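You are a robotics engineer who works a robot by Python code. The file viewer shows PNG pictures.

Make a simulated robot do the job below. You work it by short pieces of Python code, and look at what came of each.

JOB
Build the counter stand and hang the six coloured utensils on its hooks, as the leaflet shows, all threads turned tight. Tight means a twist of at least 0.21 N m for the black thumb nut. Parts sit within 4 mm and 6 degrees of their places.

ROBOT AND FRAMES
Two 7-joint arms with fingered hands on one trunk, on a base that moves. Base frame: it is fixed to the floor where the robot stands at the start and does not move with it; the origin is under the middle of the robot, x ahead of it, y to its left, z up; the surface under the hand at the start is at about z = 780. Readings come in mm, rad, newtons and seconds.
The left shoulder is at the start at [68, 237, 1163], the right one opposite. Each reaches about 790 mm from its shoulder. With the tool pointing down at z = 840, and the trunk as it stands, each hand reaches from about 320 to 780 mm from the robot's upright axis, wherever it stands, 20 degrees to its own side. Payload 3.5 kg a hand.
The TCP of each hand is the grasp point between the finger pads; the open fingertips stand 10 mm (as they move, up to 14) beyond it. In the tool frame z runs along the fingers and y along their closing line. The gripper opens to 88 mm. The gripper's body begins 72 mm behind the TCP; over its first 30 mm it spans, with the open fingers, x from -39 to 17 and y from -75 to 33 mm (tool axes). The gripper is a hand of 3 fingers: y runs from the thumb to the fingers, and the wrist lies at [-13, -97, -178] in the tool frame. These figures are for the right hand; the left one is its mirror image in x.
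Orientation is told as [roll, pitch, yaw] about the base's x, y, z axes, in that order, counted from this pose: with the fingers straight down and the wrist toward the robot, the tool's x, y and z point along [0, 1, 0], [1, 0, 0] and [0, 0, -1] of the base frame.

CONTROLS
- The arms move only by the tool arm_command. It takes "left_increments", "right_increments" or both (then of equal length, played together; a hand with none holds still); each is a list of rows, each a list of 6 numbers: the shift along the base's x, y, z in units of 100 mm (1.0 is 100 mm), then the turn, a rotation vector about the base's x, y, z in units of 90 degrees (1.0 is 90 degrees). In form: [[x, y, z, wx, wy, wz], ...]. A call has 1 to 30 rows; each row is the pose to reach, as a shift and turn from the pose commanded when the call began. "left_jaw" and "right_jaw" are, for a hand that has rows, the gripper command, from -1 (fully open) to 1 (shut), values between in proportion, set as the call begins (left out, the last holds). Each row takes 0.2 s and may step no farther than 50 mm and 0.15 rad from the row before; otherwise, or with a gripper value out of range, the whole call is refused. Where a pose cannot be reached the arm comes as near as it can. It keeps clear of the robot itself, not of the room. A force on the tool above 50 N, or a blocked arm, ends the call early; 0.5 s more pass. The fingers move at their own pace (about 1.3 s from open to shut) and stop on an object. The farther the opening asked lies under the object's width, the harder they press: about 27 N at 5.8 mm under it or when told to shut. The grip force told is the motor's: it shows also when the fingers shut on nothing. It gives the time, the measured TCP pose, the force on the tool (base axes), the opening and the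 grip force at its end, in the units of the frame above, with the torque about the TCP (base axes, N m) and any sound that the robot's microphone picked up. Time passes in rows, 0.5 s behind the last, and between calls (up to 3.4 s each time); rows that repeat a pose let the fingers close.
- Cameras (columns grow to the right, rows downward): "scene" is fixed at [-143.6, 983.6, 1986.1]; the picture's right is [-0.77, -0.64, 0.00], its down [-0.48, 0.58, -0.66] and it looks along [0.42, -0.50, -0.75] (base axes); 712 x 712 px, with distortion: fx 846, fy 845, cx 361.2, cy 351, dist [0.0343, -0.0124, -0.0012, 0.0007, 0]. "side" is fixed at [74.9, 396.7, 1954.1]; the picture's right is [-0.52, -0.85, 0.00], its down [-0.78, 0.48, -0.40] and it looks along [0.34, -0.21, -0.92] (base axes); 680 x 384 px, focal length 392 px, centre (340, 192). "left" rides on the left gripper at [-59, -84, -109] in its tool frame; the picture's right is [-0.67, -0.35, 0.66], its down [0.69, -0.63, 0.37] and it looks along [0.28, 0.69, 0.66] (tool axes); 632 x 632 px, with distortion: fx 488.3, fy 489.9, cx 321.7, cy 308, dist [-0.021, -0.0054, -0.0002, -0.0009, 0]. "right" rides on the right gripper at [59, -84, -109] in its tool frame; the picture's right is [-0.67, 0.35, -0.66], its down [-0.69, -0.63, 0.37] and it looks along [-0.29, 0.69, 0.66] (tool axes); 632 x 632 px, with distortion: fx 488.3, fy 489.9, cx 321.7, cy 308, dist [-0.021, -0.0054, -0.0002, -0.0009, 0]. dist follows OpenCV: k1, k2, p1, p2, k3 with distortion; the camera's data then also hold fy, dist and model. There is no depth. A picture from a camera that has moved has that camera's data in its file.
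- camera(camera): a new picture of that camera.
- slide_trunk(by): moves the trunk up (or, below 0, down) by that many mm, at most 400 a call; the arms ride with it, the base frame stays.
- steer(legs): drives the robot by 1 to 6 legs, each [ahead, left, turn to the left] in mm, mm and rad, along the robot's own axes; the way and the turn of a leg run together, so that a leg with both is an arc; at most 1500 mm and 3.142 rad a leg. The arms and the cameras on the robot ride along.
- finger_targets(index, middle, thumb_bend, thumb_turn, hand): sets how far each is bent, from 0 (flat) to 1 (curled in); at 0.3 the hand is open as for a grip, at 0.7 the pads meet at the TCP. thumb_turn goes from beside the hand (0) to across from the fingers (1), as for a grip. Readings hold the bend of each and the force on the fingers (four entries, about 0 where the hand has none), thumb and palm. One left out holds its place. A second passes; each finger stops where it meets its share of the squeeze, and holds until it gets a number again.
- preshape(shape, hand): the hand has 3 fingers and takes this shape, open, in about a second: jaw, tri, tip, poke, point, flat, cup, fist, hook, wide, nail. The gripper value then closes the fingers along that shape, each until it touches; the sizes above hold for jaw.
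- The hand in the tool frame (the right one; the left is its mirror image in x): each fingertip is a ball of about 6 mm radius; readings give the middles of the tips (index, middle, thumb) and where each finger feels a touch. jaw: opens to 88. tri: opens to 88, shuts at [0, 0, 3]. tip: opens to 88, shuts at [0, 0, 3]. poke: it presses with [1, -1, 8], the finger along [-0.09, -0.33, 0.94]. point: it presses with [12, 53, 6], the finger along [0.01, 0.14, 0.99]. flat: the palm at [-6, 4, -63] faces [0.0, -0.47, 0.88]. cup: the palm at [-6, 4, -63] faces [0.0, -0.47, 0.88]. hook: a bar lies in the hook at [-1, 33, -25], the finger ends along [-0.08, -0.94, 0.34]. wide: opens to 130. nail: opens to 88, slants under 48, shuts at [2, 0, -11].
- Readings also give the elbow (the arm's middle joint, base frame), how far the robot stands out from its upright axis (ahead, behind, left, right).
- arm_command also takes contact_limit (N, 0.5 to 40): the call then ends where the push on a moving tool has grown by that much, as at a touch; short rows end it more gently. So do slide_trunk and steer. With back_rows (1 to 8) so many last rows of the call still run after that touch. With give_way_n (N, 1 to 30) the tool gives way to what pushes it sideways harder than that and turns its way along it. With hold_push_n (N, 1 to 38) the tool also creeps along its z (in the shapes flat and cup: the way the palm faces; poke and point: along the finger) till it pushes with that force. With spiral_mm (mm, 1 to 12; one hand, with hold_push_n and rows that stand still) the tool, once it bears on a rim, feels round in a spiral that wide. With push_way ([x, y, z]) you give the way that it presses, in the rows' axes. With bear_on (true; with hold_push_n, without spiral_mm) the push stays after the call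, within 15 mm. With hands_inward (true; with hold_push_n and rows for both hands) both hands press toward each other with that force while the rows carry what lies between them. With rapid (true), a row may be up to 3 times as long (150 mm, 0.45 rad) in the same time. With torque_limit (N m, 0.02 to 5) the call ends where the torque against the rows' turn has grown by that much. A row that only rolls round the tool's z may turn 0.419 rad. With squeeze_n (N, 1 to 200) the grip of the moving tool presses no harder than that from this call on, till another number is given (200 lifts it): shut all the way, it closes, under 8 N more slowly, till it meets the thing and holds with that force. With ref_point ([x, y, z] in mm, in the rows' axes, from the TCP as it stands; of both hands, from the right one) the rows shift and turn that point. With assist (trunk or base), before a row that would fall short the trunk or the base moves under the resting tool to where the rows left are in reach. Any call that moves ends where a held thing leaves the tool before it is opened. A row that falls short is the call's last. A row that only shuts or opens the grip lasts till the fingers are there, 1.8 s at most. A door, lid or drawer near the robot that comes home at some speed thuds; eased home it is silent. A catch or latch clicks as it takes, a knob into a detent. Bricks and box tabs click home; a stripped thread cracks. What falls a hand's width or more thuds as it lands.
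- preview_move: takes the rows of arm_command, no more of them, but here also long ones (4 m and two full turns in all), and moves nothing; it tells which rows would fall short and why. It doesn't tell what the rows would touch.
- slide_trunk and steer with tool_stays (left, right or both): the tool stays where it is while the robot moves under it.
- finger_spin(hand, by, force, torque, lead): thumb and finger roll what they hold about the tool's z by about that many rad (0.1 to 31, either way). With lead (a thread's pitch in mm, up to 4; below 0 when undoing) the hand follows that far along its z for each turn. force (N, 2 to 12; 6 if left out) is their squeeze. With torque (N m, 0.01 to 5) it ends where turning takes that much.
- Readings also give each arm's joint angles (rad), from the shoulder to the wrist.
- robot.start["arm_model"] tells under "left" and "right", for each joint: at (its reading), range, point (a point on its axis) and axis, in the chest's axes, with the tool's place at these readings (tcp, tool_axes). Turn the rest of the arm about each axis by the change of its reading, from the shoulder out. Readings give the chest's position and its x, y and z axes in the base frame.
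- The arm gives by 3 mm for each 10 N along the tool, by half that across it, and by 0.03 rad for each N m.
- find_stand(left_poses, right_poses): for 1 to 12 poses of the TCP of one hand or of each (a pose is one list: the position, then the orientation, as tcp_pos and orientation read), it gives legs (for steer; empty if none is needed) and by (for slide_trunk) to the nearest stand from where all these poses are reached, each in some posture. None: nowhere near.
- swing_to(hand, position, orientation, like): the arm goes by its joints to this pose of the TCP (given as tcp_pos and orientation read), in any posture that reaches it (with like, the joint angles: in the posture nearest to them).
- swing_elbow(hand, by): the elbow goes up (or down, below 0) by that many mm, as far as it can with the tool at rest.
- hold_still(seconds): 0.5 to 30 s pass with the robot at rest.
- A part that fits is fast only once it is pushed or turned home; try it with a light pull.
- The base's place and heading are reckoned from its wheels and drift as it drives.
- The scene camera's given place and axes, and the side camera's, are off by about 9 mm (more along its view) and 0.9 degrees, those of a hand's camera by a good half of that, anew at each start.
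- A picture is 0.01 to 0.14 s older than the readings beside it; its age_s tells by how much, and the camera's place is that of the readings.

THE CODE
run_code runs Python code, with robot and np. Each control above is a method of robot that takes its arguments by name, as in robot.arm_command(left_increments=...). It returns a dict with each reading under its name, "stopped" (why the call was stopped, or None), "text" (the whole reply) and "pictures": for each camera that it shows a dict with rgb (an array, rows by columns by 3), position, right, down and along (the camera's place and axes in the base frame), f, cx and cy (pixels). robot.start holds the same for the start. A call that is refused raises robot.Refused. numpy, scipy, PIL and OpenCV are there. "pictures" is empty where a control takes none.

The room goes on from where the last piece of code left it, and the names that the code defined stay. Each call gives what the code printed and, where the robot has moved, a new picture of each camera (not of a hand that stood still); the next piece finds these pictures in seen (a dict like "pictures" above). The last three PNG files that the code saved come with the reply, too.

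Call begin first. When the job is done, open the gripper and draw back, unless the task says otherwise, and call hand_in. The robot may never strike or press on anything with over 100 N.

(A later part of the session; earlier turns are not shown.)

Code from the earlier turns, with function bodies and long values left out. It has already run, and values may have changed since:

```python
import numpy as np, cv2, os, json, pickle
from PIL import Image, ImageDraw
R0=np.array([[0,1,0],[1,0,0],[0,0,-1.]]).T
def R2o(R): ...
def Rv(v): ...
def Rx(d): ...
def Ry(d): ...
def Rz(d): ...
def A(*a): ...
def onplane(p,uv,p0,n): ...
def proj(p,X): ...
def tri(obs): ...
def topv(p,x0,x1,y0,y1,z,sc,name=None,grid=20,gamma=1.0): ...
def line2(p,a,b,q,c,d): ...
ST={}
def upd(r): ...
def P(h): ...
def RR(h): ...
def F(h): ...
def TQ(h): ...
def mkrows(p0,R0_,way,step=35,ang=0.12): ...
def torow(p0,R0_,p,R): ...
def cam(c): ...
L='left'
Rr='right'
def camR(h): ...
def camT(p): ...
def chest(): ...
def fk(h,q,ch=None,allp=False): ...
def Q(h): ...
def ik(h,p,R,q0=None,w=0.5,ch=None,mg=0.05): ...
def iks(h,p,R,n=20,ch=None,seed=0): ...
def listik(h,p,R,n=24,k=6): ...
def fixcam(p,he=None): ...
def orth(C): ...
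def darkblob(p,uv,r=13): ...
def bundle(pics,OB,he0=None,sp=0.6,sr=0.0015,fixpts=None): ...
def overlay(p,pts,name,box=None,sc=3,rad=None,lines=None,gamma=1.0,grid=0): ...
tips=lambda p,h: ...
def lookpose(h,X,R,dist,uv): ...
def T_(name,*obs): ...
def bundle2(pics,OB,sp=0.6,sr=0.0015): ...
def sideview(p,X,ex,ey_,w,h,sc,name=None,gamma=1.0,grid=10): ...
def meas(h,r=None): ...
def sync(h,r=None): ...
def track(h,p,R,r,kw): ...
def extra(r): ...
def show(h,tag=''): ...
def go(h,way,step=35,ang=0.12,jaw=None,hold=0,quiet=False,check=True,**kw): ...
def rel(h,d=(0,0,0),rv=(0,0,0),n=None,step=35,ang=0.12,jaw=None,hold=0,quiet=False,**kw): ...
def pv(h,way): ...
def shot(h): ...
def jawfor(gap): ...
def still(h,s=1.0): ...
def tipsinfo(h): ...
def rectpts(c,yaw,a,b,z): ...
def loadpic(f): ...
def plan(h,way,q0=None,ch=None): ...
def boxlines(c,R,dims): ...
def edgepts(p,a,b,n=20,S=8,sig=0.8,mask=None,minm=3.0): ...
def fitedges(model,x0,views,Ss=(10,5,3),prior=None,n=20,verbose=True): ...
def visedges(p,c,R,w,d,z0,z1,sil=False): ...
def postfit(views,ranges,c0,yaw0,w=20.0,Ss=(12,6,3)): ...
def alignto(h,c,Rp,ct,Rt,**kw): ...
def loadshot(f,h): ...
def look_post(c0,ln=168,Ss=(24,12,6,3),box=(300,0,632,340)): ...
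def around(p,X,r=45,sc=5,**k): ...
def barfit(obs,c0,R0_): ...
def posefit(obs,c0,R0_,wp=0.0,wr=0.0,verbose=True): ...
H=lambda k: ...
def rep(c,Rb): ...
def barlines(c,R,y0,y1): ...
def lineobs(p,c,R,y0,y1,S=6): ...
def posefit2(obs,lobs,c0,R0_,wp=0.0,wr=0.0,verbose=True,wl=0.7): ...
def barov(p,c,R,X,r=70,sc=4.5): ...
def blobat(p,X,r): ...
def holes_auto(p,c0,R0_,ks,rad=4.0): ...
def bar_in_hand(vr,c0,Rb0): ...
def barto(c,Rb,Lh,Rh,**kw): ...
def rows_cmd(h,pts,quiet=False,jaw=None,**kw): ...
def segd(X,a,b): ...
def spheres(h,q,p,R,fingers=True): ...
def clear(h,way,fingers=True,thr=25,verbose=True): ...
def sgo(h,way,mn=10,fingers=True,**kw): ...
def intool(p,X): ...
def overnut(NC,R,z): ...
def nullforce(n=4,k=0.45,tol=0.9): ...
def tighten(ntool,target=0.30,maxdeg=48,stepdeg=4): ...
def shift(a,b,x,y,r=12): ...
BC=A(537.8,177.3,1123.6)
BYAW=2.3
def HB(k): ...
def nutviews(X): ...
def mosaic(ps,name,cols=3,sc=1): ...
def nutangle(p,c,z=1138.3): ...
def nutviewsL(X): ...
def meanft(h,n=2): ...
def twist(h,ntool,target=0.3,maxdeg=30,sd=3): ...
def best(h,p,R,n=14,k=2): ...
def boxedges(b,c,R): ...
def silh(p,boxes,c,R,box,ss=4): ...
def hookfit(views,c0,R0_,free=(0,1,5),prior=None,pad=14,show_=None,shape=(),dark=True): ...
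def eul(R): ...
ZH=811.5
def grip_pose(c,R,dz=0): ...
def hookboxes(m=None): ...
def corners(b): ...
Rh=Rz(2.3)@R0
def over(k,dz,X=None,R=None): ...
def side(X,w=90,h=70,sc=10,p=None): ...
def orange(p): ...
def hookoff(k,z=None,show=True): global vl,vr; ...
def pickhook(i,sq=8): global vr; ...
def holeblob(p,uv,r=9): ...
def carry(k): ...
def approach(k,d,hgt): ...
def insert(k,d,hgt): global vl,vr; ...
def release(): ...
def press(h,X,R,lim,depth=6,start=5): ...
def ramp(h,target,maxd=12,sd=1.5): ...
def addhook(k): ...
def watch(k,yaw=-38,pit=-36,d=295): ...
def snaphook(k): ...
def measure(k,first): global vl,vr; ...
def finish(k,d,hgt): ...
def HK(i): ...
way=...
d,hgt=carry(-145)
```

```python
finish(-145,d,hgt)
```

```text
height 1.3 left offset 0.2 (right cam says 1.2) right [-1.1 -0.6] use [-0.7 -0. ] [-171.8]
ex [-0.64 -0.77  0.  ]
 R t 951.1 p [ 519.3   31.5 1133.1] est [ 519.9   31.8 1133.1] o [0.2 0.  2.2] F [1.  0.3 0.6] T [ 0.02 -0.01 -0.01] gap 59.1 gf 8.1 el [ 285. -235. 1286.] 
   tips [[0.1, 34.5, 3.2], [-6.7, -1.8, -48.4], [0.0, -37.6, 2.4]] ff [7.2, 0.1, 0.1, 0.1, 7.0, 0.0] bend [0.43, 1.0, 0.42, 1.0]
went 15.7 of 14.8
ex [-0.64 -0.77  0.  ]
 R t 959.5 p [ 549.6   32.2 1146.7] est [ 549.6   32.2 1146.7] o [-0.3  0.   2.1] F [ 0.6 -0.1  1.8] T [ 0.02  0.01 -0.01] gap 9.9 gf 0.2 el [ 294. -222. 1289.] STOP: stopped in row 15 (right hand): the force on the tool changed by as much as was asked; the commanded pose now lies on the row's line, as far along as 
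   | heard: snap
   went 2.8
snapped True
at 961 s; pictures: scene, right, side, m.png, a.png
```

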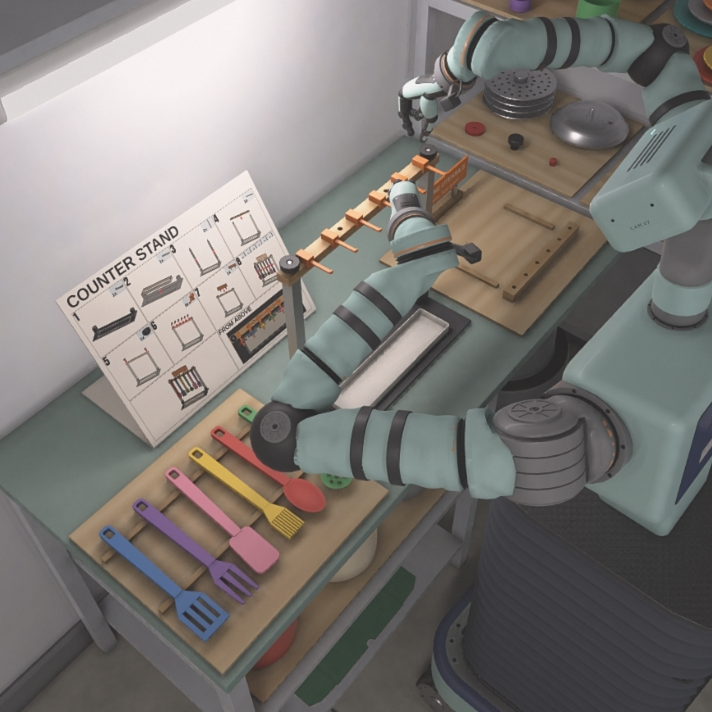

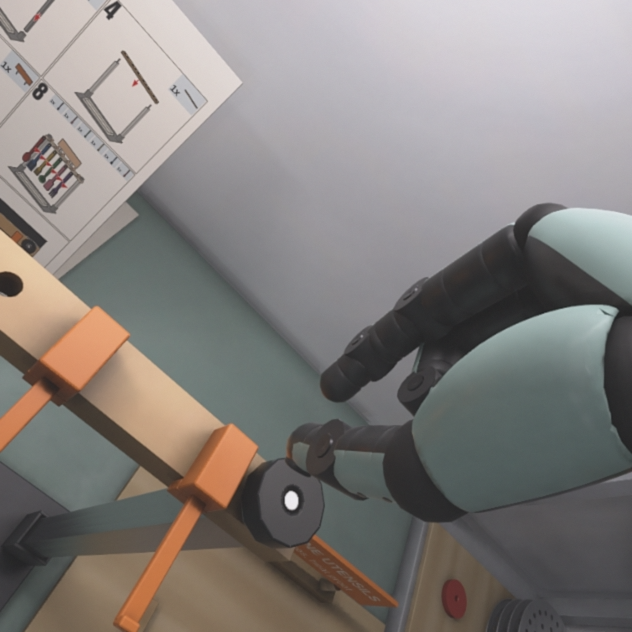

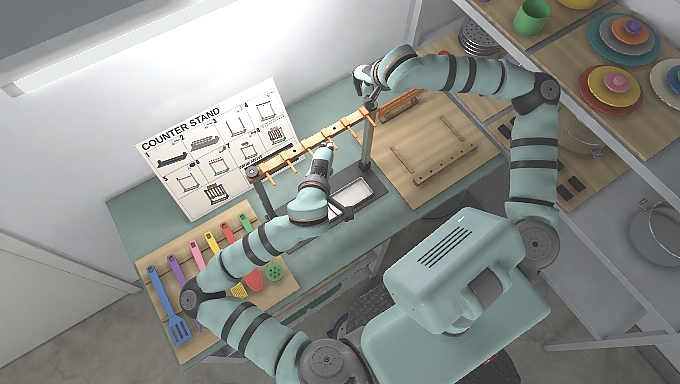

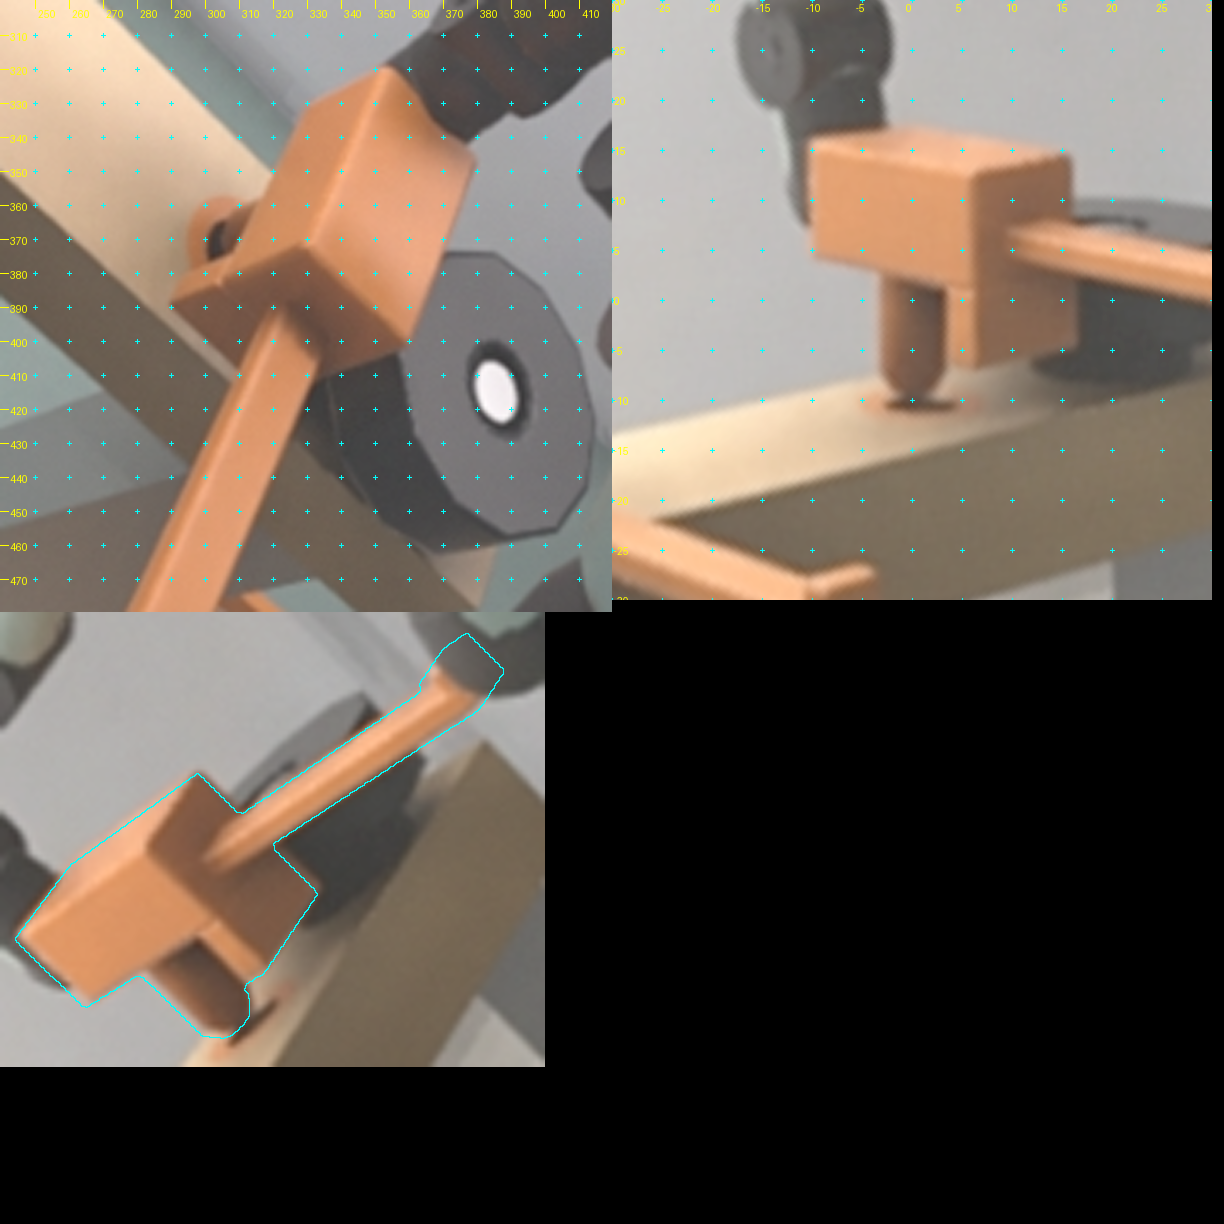

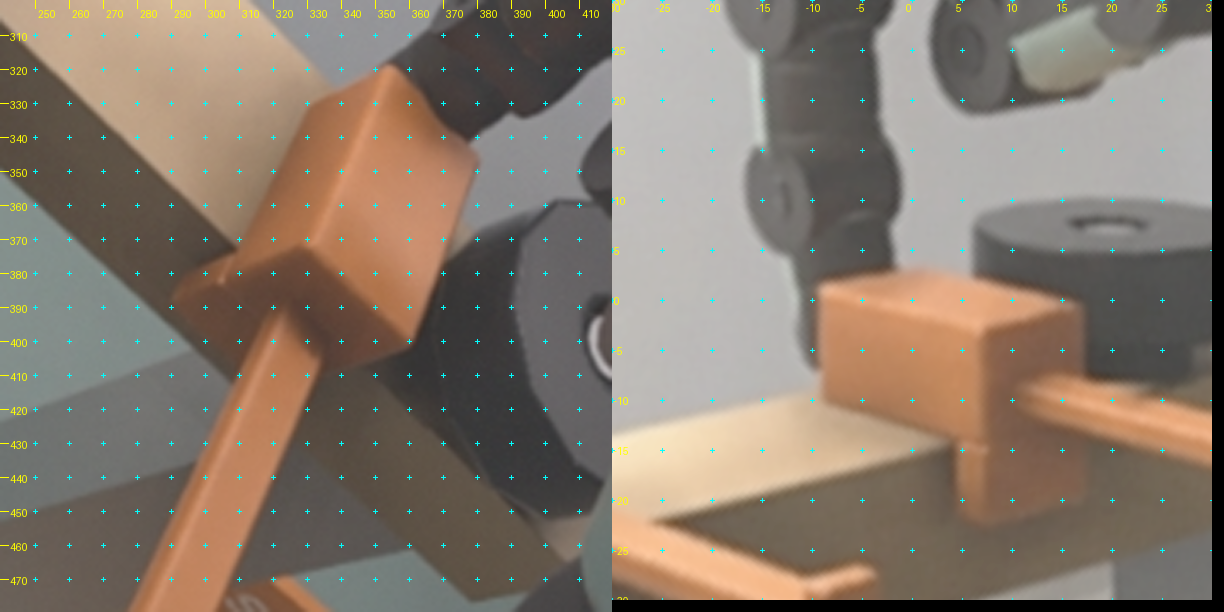

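```python
sgo(Rr,(A(555,-90,1190),Rh))
r=upd(robot.preshape(shape='jaw',hand=Rr)); sync(Rr)
sgo(Rr,[(A(570,-150,1050),Rh),(A(590,-170,930),Rh)],jaw=jawfor(30),hold=1)
SV=[shot(Rr)]
sgo(Rr,(A(610,-270,915),Rh),hold=1); SV.append(shot(Rr))
sgo(Rr,(A(668,-220,925),Rh),hold=1); SV.append(shot(Rr))
mosaic(SV,'m.png',3)
```

```text
clear right {'postR': (19, 'tip', [551.0, 8.0, 1184.0])}
 R t 962.3 p [ 555.3  -90.2 1190.6] est [ 555.1  -90.  1190.2] o [-0.1  0.1  2.6] F [0.5 0.4 0.1] T [-0.02  0.   -0.05] gap 9.4 gf 0.0 el [ 239. -274. 1284.] 
 R t 965.9 p [ 587.7 -169.7  928.2] est [ 589.4 -169.9  929.6] o [ 0.3 -0.2  2.1] F [0.2 0.1 0.3] T [-0.02  0.02  0.  ] gap 31.0 gf 0.0 el [ 236. -302. 1177.] 
 R t 967.1 p [ 608.1 -269.   912.1] est [ 609.5 -269.8  914.3] o [ 0.3 -0.2  2.1] F [ 0.4  0.  -0.7] T [ 0.    0.03 -0.02] gap 31.0 gf 0.1 el [ 234. -306. 1161.] 
 R t 968.2 p [ 668.7 -218.8  925.6] est [ 668.2 -219.7  925.2] o [ 0.3 -0.2  2.1] F [ 0.8  0.5 -0.1] T [ 0.01 -0.03  0.02] gap 31.0 gf 0.0 el [ 285. -256. 1151.]
at 968 s; pictures: scene, right, side, m.png
```

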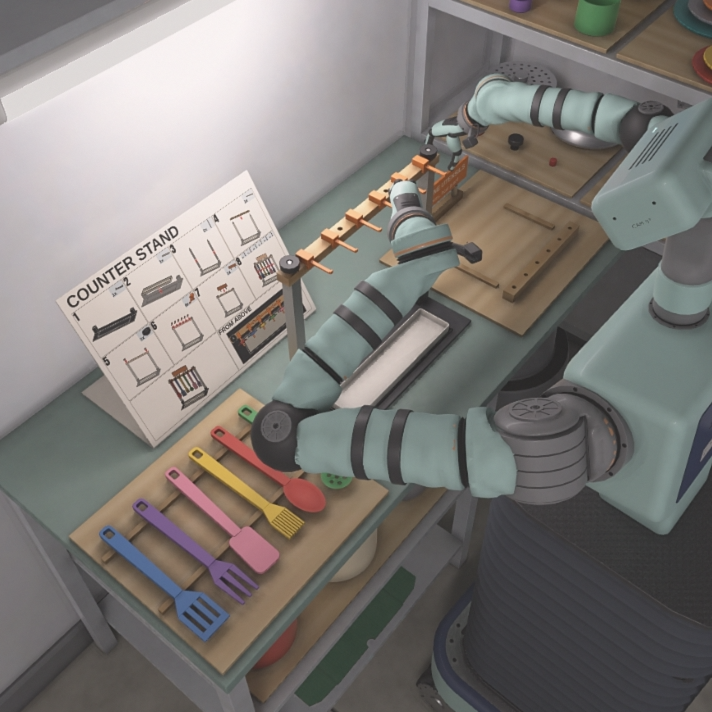

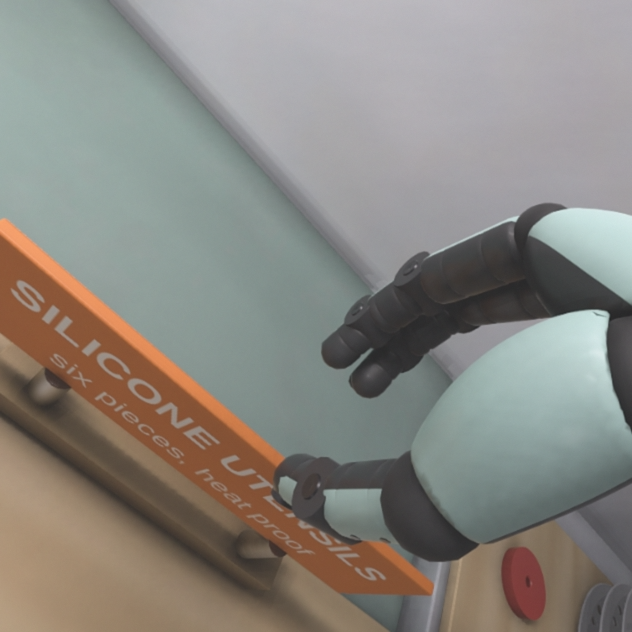

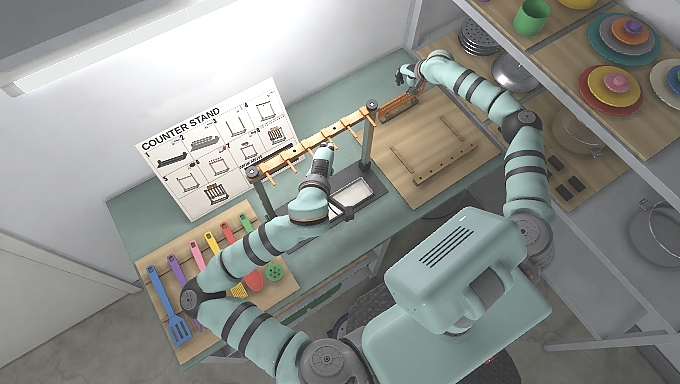

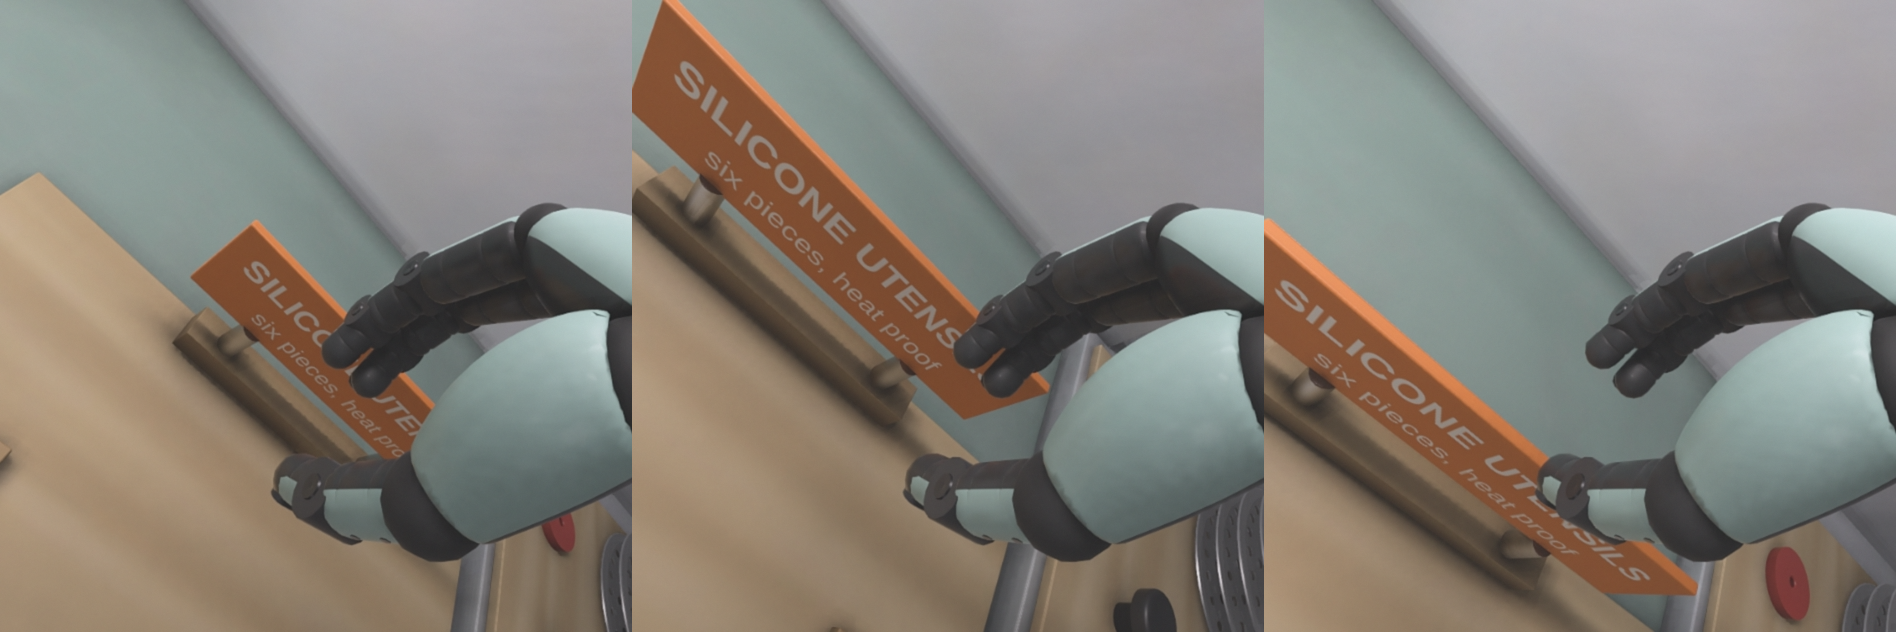

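```python
T_('top L front',(SV[0],(251,223.5)),(SV[1],(31,1)),(SV[2],(0,222)))
T_('bot R front',(SV[1],(335,418)),(SV[2],(339,594)))
T_('top R',(SV[1],(417,392)),(SV[2],(432,594)))
print(onplane(SV[0],(191,276),A(663,-121,0),Rz(2.5)@A(1,0,0)))
def signpose(x): return A(668.5,-220,831.5)+x[:3],Rz(2.5+x[5])@Ry(x[4])@Rx(x[3])
def signmodel(x,vi):
    c,R=signpose(x); t,l,h=4.5+x[6],99.5+x[7],54.5+x[8]
    P_=lambda a,b,z:c+R@A(a*t/2,b,z)
    top=[(P_(1,l*0.97,h),P_(1,[55,-30,10][vi],h)),(P_(-1,l*0.97,h),P_(-1,[55,-30,10][vi],h))]
    bot=[(P_(-1,50,0),P_(-1,-45,0)),(P_(-1,l*0.97,0),P_(-1,66,0))]
    ends=[(P_(-1,l,2),P_(-1,l,h-2))] if vi<2 else []
    if vi>0: ends+=[(P_(-1,-l,2),P_(-1,-l,h*0.6)),(P_(-1,-66,0),P_(-1,-l*0.97,0))]
    return top+bot+ends
xs=fitedges(signmodel,np.zeros(9),SV,Ss=(8,4,2.5),prior=[5,5,5,1,1,2,1,2,2])
SC,SRot=signpose(xs); print(SC,eul(SRot),4.5+xs[6],99.5+xs[7],54.5+xs[8])
mosaic([overlay(p,[],None,box=(0,0,480,632),sc=1.3,lines=signmodel(xs,i)) for i,p in enumerate(SV)],'m.png',3)
mosaic([sideview(SV[i],SC+SRot@A(0,y,-10),SRot@A(0,-1,0),A(0,0,-1),50,50,12,None,0.7,5) for i,y in[(1,58),(1,-58),(0,58)]],'a.png',3)
```

```text
top L front [ 663.5 -120.5  885.2] [1.8, 4.0, 2.1]
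bot R front [ 668.6 -317.3  836. ] [1.6, 1.7]
top R [ 670.5 -319.2  886.5] [0.9, 1.0]
[ 663.01  -121.233  833.584]
fit [-1.12  0.46  1.55  0.09  0.05  0.09  0.1  -0.63 -0.9 ] med 0.11 0.0:20/-1.7 0.1:6/-1.8 0.2:16/-1.8 0.3:1/-1.8 0.4:20/-0.3 1.0:19/-0.0 1.1:20/0.1 1.2:20/-0.0 1.3:18/0.0 1.4:12/0.4 1.5:20/0.1 1.6:20/-0.1 2.0:20/0.1 2.1:19/0.2 2.2:20/0.1 2.3:10/0.1 2.4:20/-0.2 2.5:20/0.1
[ 667.381 -219.542  833.046] [0.089 0.045 2.586] 4.6007236080187 98.8651669572294 53.601007656597524
at 968 s; pictures: m.png, a.png
```

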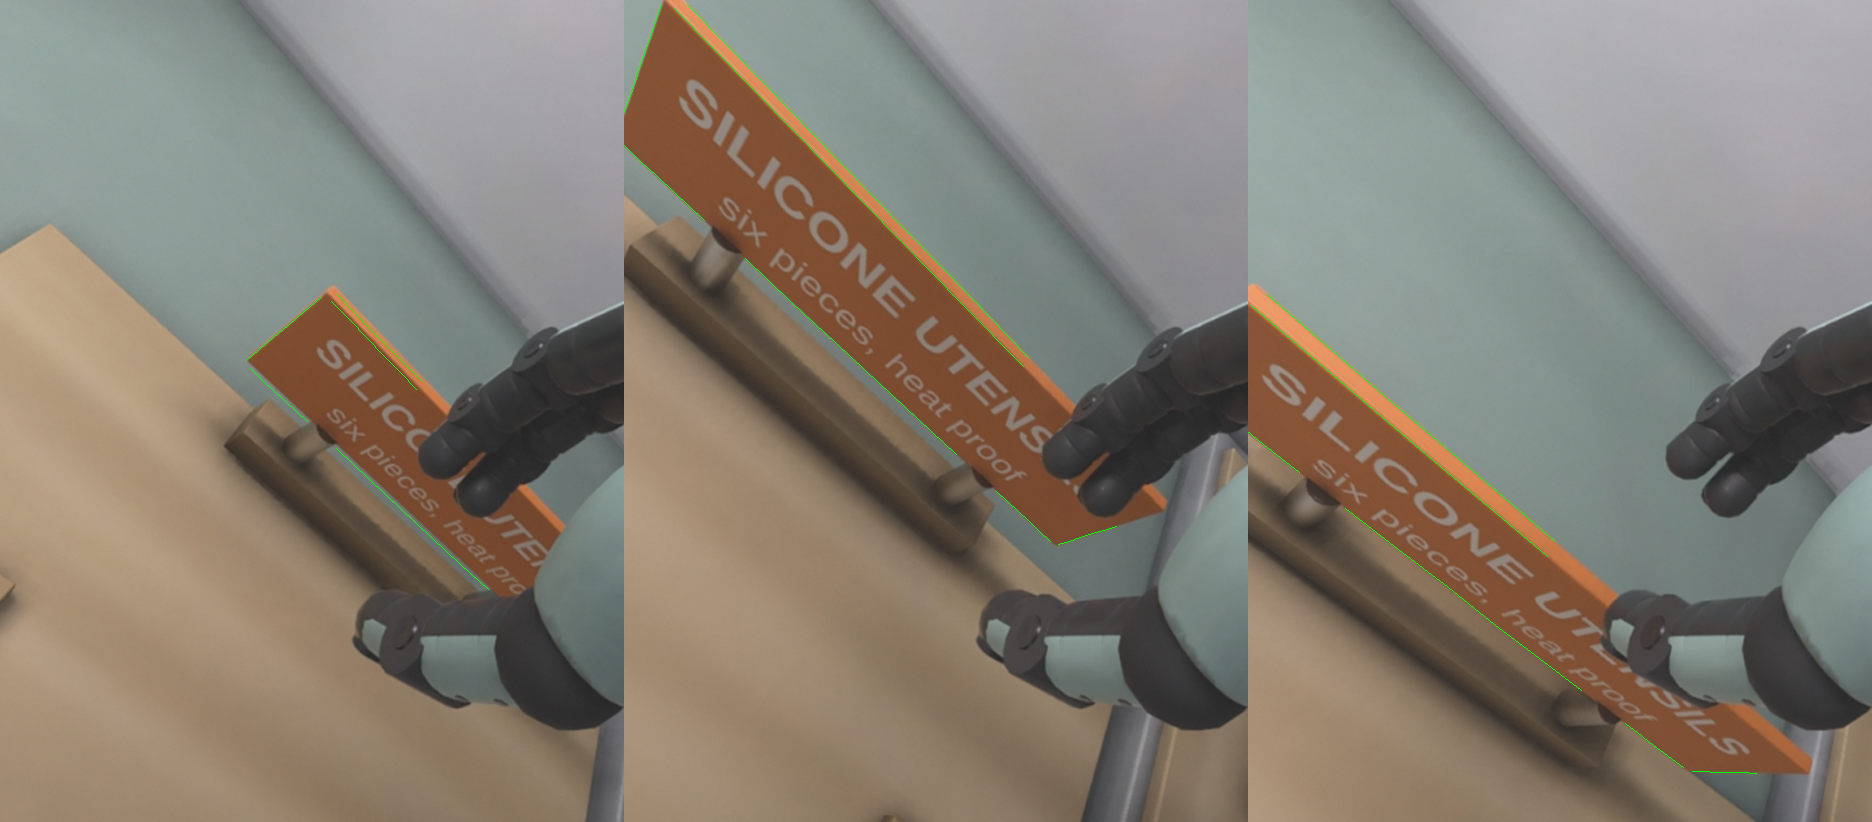

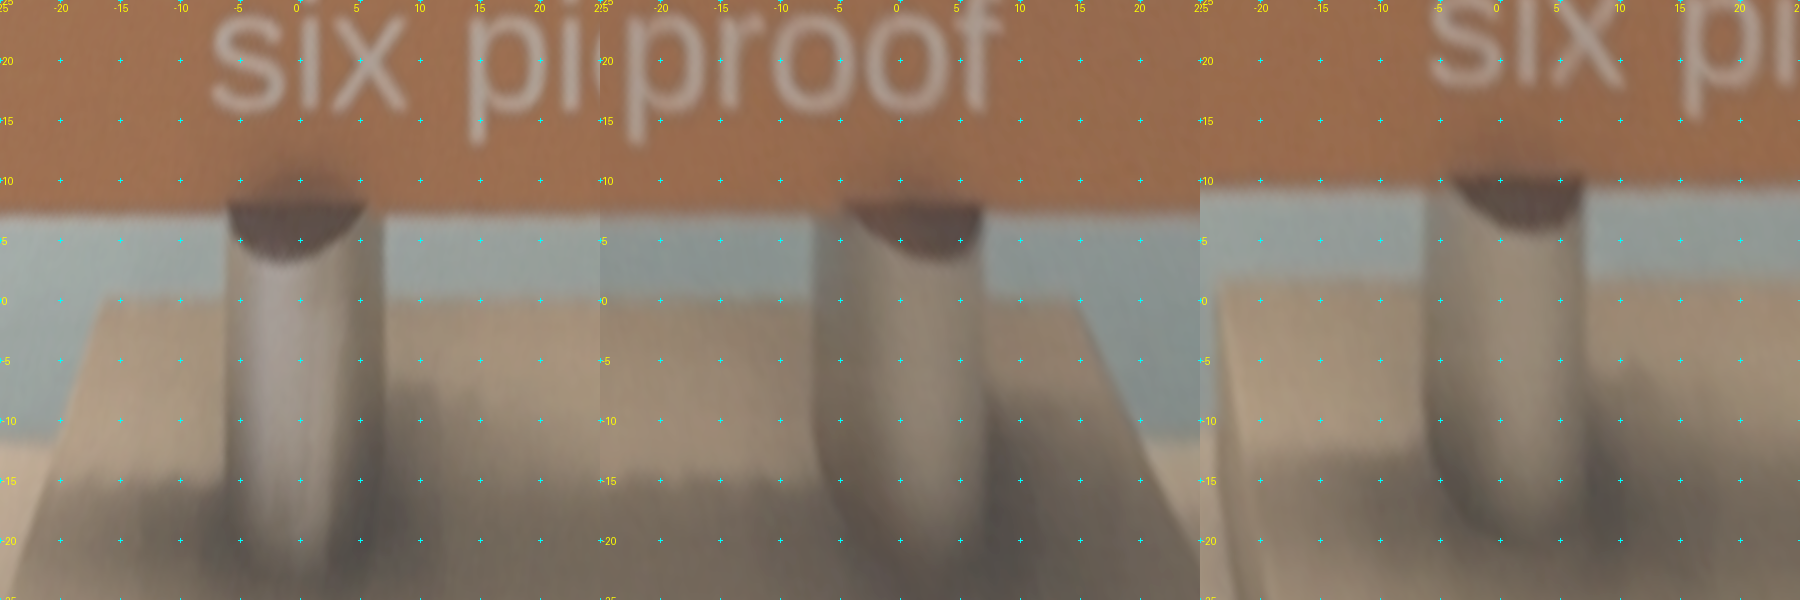

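```python
Rs=Rz(2.6)@R0
go(Rr,(A(667.8,-219.3,900),Rs),jaw=jawfor(24),hold=2,quiet=True)
go(Rr,(A(667.8,-219.3,864),Rs),step=6,hold=1,contact_limit=3); tipsinfo(Rr)
sv0=shot(Rr)
rel(Rr,(0,0,0),n=1,hold=5,jaw=1,squeeze_n=16); tipsinfo(Rr); print(ST.get('right_touch'))
sv1=shot(Rr)
rel(Rr,(0,0,20),n=10,contact_limit=4); tipsinfo(Rr)
if not ST['stopped']: rel(Rr,(0,0,25),n=3); tipsinfo(Rr)
sv2=shot(Rr); mosaic([sv0,sv1,sv2],'m.png',3)
```

```text
R t 971.0 p [ 669.4 -219.3  864. ] est [ 668.2 -219.3  864. ] o [ 0.3 -0.1  2.6] F [0.1 0.5 0.5] T [-0.02 -0.01  0.01] gap 26.8 gf 0.0 el [ 290. -249. 1122.] 
   tips [[5.5, 18.3, 2.9], [-8.6, 17.7, 3.1], [-0.7, -18.3, 1.7]] ff [0.0, 0.0, 0.0, 0.1, 0.0, 0.1] bend [0.59, 0.59, 0.57, 1.0]
 R t 973.5 p [ 668.6 -219.3  863.4] est [ 668.3 -219.3  863.8] o [ 0.3 -0.1  2.8] F [ 0.1 -0.2  0.5] T [ 0.   -0.03  0.05] gap 1.9 gf 15.7 el [ 292. -244. 1117.] 
   tips [[4.7, 4.3, 3.3], [-10.1, 4.3, 3.4], [0.5, -8.8, 2.3]] ff [8.2, 5.4, 0.0, 0.0, 13.1, 0.1] bend [0.71, 0.71, 0.66, 1.0]
[[4.0, -0.1, 3.4], [-8.0, 1.0, 2.5], [-0.5, -5.2, 1.7]]
 R t 976.0 p [ 668.2 -220.5  883.3] est [ 668.3 -219.6  883.7] o [ 0.3 -0.1  2.6] F [ 0.  -0.2 -0.1] T [ 0.02  0.03 -0.03] gap 0.5 gf 15.3 el [ 292. -253. 1132.] 
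   tips [[4.7, 4.3, 3.3], [-10.1, 3.3, 2.8], [-0.3, -8.1, 2.7]] ff [8.5, 4.8, 0.0, 0.1, 13.2, 0.0] bend [0.7, 0.71, 0.67, 1.0]
 R t 976.8 p [ 666.9 -219.3  908.2] est [ 667.9 -219.5  908.6] o [ 0.3 -0.1  2.6] F [ 0.1  0.7 -1. ] T [-0.05  0.02 -0.01] gap 0.7 gf 16.1 el [ 286. -262. 1144.] 
   tips [[4.7, 4.3, 3.3], [-10.1, 3.3, 2.8], [-0.3, -8.1, 2.7]] ff [8.6, 4.6, 0.0, 0.0, 13.2, 0.1] bend [0.7, 0.71, 0.67, 1.0]
at 977 s; pictures: scene, right, side, m.png
```

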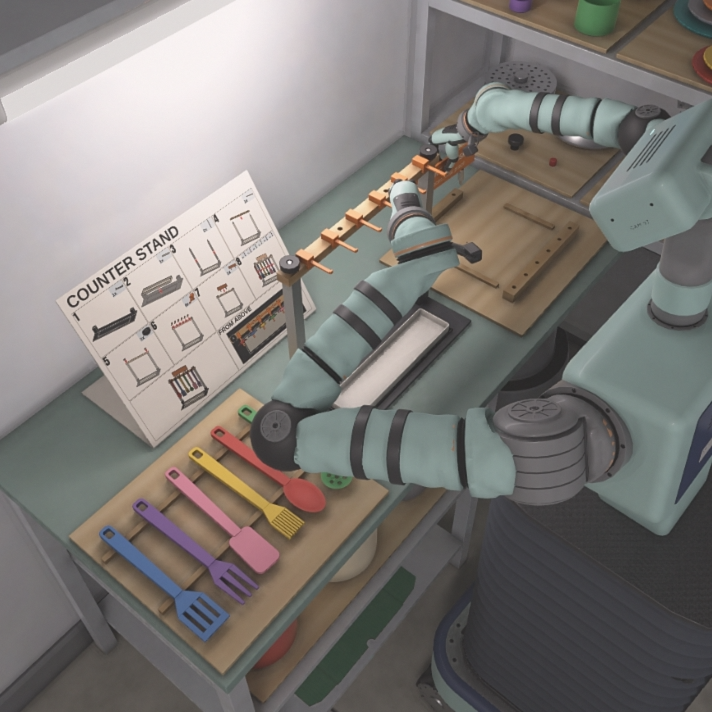

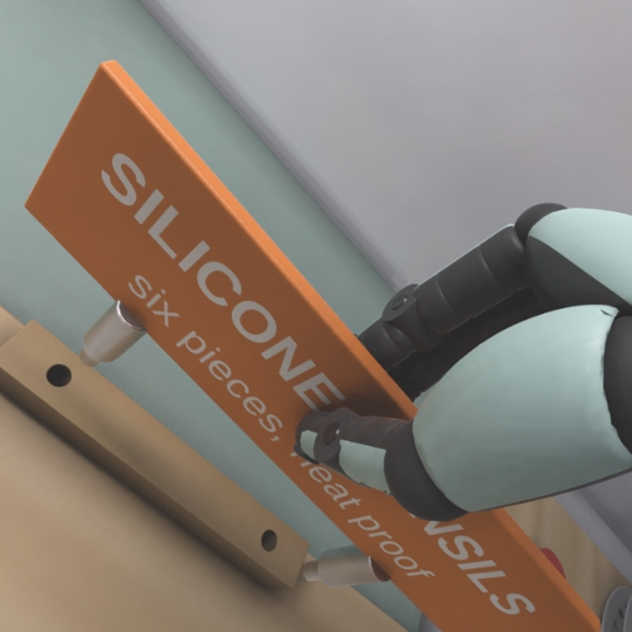

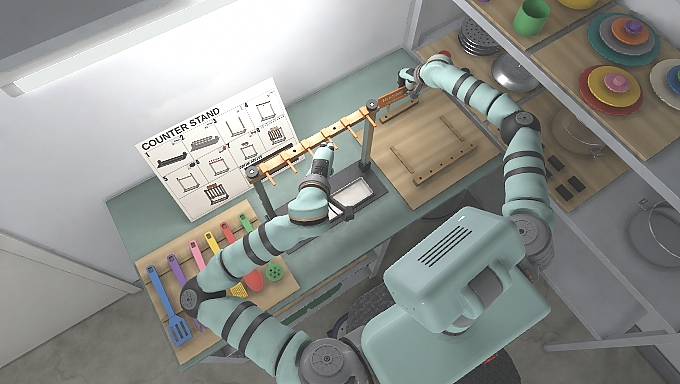

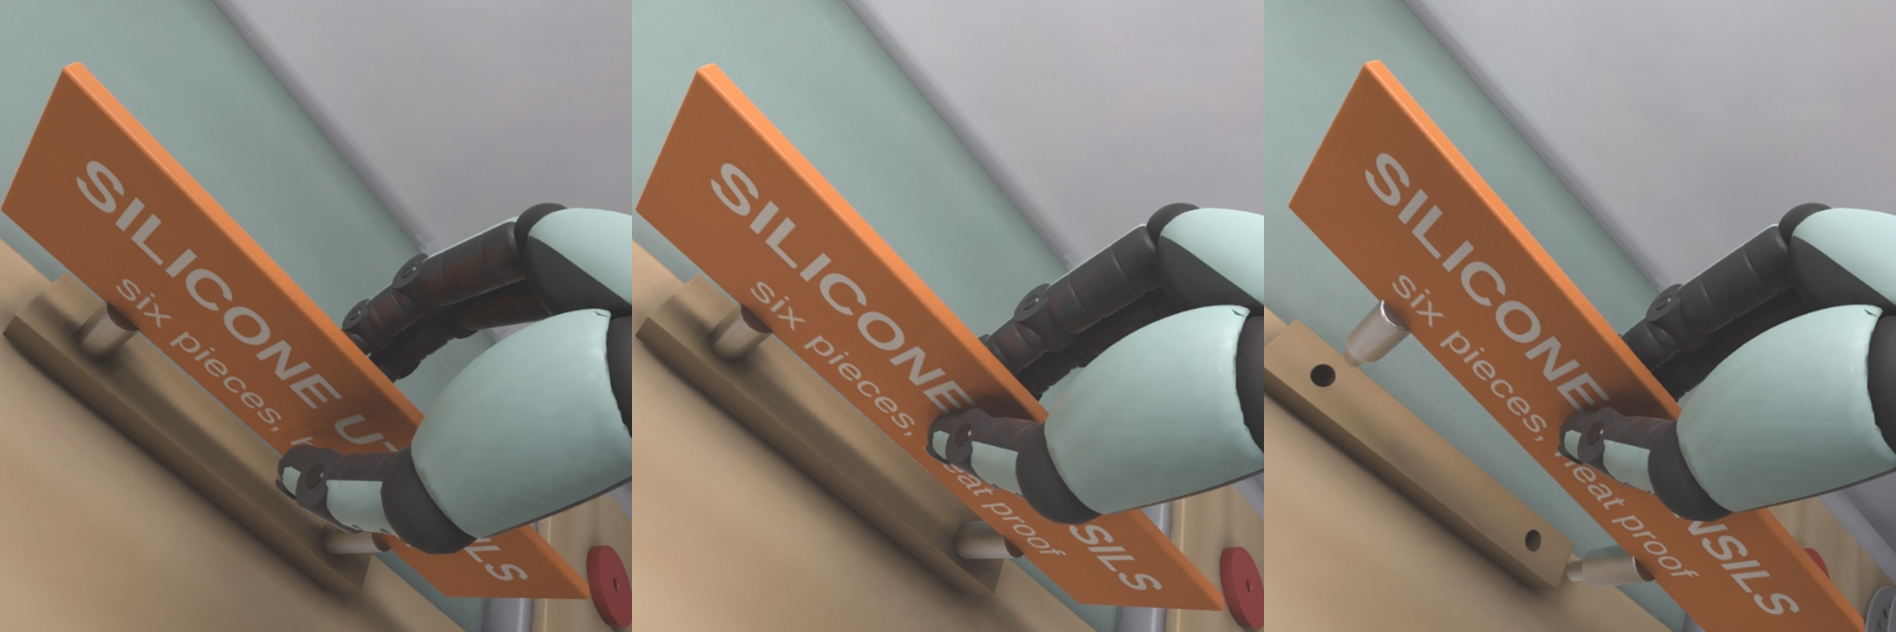

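```python
Rw=Rz(-42)@Ry(-36)@R0; pw=lookpose(L,HB(58),Rw,300,(480,240)); print(pw)
sgo(L,[(A(440,290,1185),Rw),(pw,Rw)],mn=15)
ST_,SL_,SH_=4.6,98.9,53.6
def signsegs(c,R):
    P_=lambda a,b,z:c+R@A(a*ST_/2,b,z)
    return [(P_(1,95,SH_),P_(1,25,SH_)),(P_(-1,95,SH_),P_(-1,5,SH_)),(P_(-1,96,0),P_(-1,68,0)),(P_(-1,46,0),P_(-1,16,0)),(P_(-1,SL_,2),P_(-1,SL_,SH_-2)),(P_(-1,-22,0),P_(-1,-46,0)),(P_(1,-70,SH_),P_(1,-95,SH_)),(P_(-1,-68,0),P_(-1,-85,0))]
def signfit(p,c0,R0_,Ss=(14,7,3)):
    pose=lambda x:(c0+x[:3],Rv(np.radians(x[3:]))@R0_)
    x=fitedges(lambda x,vi:signsegs(*pose(x)),np.zeros(6),[p],Ss=Ss,prior=[3,3,2,4,4,6])
    return pose(x)
c,R=signfit(sv2,SC+A(-0.5,0,45),Rz(-2.5),Ss=(20,10,5,3)); print(c,eul(R),intool(sv2,c))
SIN=(intool(sv2,c),sv2['Rm'].T@R)
a=overlay(sv2,[c+R@A(0,y,z) for y in(58,-58) for z in(-22,-36)],None,box=(0,0,632,632),sc=1.5,lines=signsegs(c,R))
mosaic([a,sideview(sv2,c+R@A(0,58,-20),R@A(0,-1,0),R@A(0,0,-1),35,70,12,None,0.7,5),sideview(sv2,c+R@A(0,-58,-20),R@A(0,-1,0),R@A(0,0,-1),35,70,12,None,0.7,5)][:1],'m.png',1)
mosaic([sideview(sv2,c+R@A(0,y,-20),R@A(0,-1,0),R@A(0,0,-1),40,60,12,None,0.7,5) for y in(58,-58)],'a.png',2)
```

```text
[ 461.335  394.109 1162.003]
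 L t 979.5 p [ 460.   394.3 1159.4] est [ 461.   394.2 1161.4] o [  0.  -35.8 -41.8] F [-0.1  0.   1.5] T [-0.01  0.03  0.01] gap 20.5 gf 0.0 el [ 136.  715. 1152.] 
fit [-4.15 -1.96  0.87 -1.28  3.81 -1.02] med 0.05 0.0:20/-0.1 0.1:20/0.4 0.2:20/-0.0 0.3:20/-0.0 0.4:20/-0.0 0.5:20/0.0 0.6:20/-0.0 0.7:20/0.0
[ 662.733 -221.5    878.913] [-1.48   3.738 -3.569] [-1.908 -5.415 29.588]
at 980 s; pictures: scene, left, side, m.png, a.png
```

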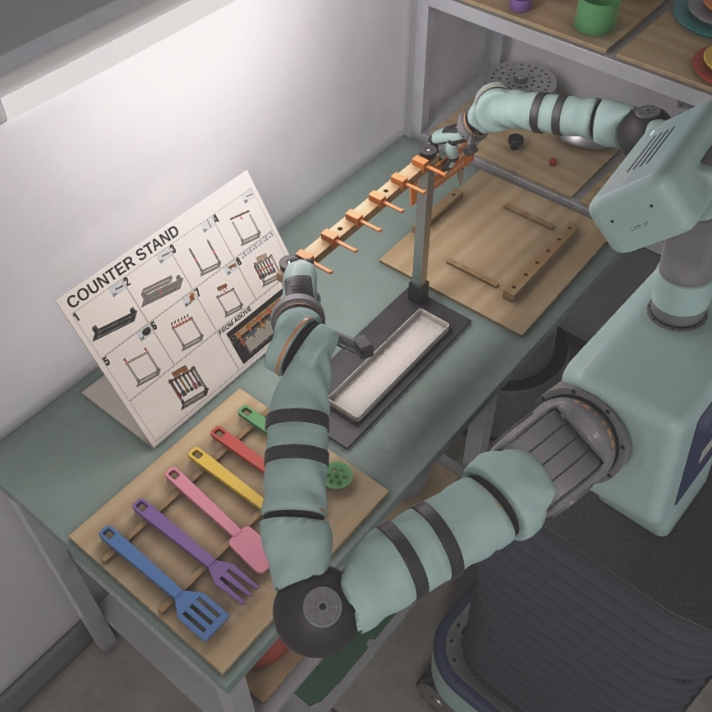

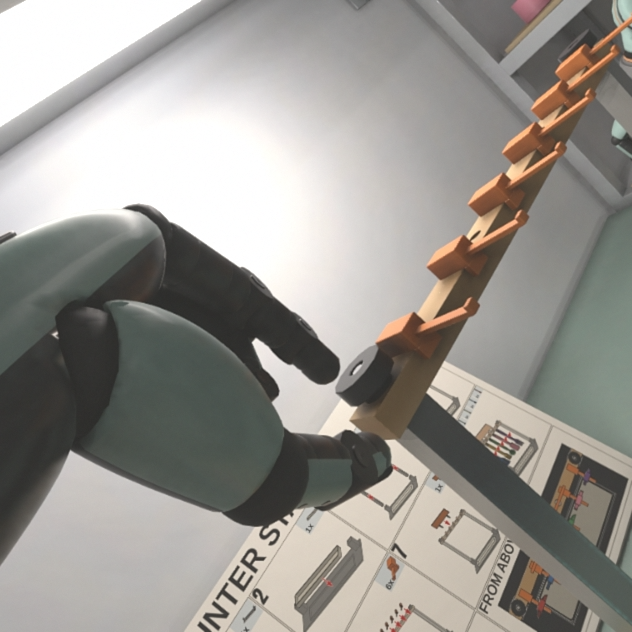

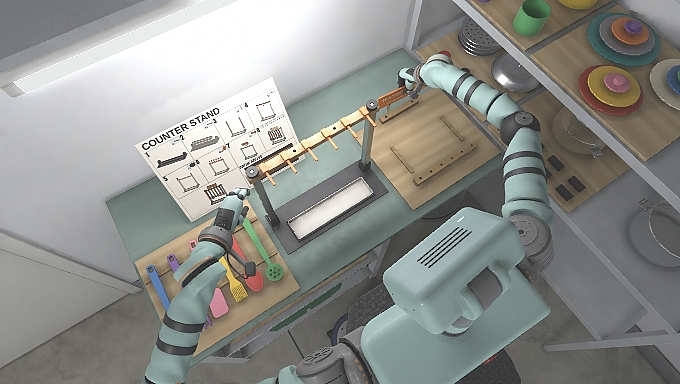

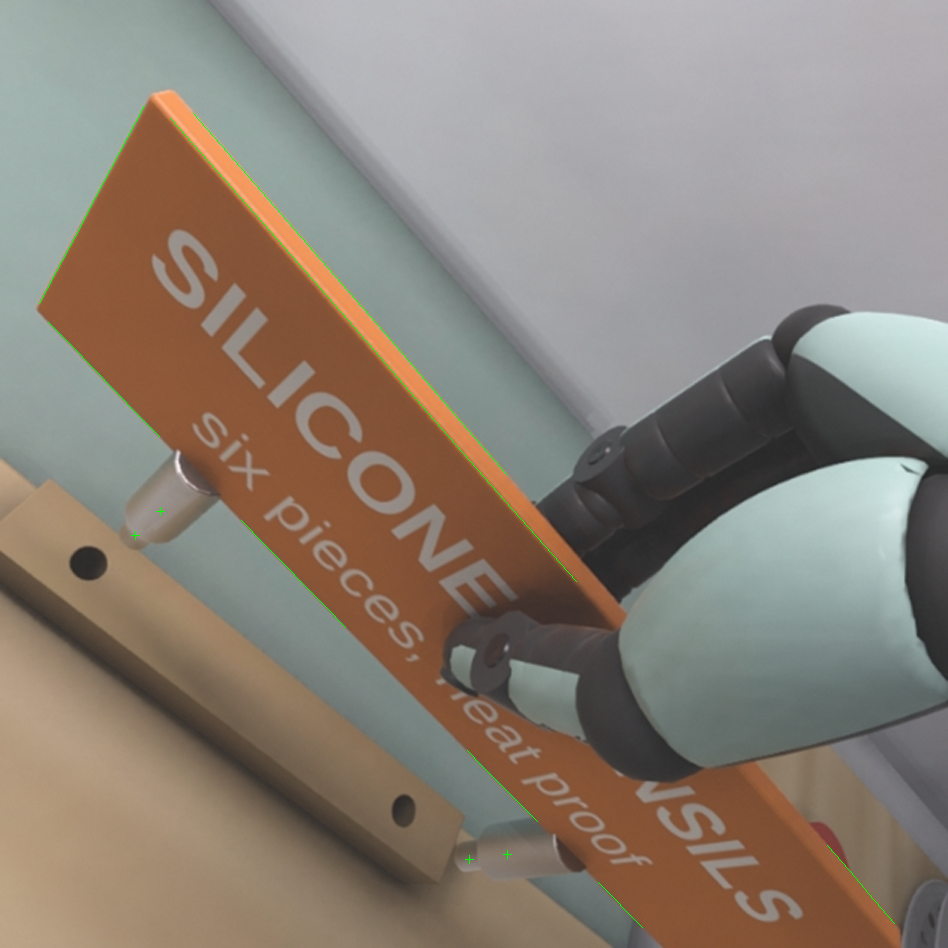

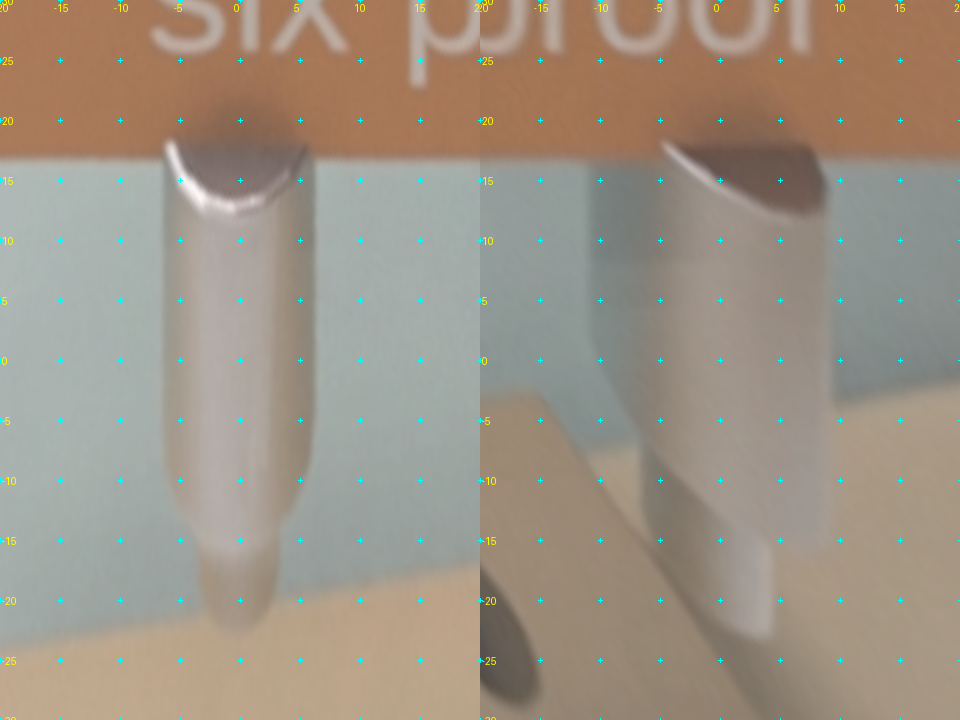

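```python
def signtool(c,R=None):
    R=Rz(BYAW) if R is None else R
    Rt=R@SIN[1].T; return c-Rt@SIN[0],Rt
pt,Rt=signtool(BC+A(0,0,36+22)); print(pt,np.degrees(R2o(Rt)))
way=[(A(640,-190,960),Rs),(A(590,-150,1120),Rs),(A(560,-110,1235),Rt),(pt+A(0,0,25),Rt),(pt,Rt)]
plan(Rr,way); print(clear(Rr,way))
sgo(Rr,way,step=25,ang=0.06,hold=1); tipsinfo(Rr)
vr=shot(Rr); vl=shot(L)
c,R=signfit(vr,vr['tcp']+vr['Rm']@SIN[0],vr['Rm']@SIN[1],Ss=(20,10,5,3)); print(c,eul(R),intool(vr,c))
a=overlay(vr,[c+R@A(0,y,z) for y in(58,-58) for z in(-22,-36)]+[HB(58),HB(-58)],None,box=(0,0,632,632),sc=1.4,lines=signsegs(c,R))
b=overlay(vl,[c+R@A(0,y,z) for y in(58,-58) for z in(-22,-36)]+[HB(58),HB(-58)],None,box=(280,0,600,320),sc=2.8,lines=signsegs(c,R))
mosaic([a,b],'m.png',2)
```

```text
[ 540.928  178.992 1211.529] [ 1.33  -3.99   8.342]
[ 640. -190.  960.] [ 1.32  1.21 -1.25  1.29  1.63 -0.96  0.68] err 0.0 el [ 268. -278. 1177.] wr [ 544. -207. 1138.]
[ 590. -150. 1120.] [ 1.6   1.39 -1.21  1.56  1.85 -1.35  0.94] err 0.0 el [ 238. -291. 1252.] wr [ 494. -167. 1298.]
[ 560. -110. 1235.] [ 1.82  1.41 -1.14  1.58  2.05 -1.56  0.96] err 0.0 el [ 231. -282. 1291.] wr [ 455. -142. 1405.]
[ 541.  179. 1237.] [ 2.12  0.76 -1.31  1.49  1.95 -1.67  1.6 ] err 0.0 el [ 321. -109. 1341.] wr [ 436.  147. 1407.]
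[ 541.  179. 1212.] [ 2.08  0.77 -1.32  1.55  1.9  -1.64  1.64] err 0.0 el [ 326. -114. 1330.] wr [ 436.  147. 1382.]
69
 R t 986.7 p [ 542.9  178.3 1213.2] est [ 541.4  178.8 1211.9] o [ 1.3 -3.9  8.3] F [-0.6 -0.5 -1. ] T [ 0.    0.01 -0.01] gap 2.4 gf 16.1 el [ 321. -116. 1336.] 
   tips [[2.0, 4.4, 2.7], [-9.0, 3.3, 2.7], [-1.2, -7.9, 0.5]] ff [10.3, 4.6, 0.0, 0.0, 13.9, 0.0] bend [0.71, 0.71, 0.66, 1.0]
fit [ 4.27  1.94 -7.49 -0.51  2.15 -0.56] med 0.03 0.0:20/0.0 0.2:20/-0.0 0.3:19/0.0 0.4:20/-0.0 0.5:20/0.0 0.6:20/-0.0 0.7:20/0.0
[ 542.807  178.886 1175.226] [-0.467  2.315  1.634] [-0.781 -1.426 37.389]
at 987 s; pictures: scene, right, side, m.png
```

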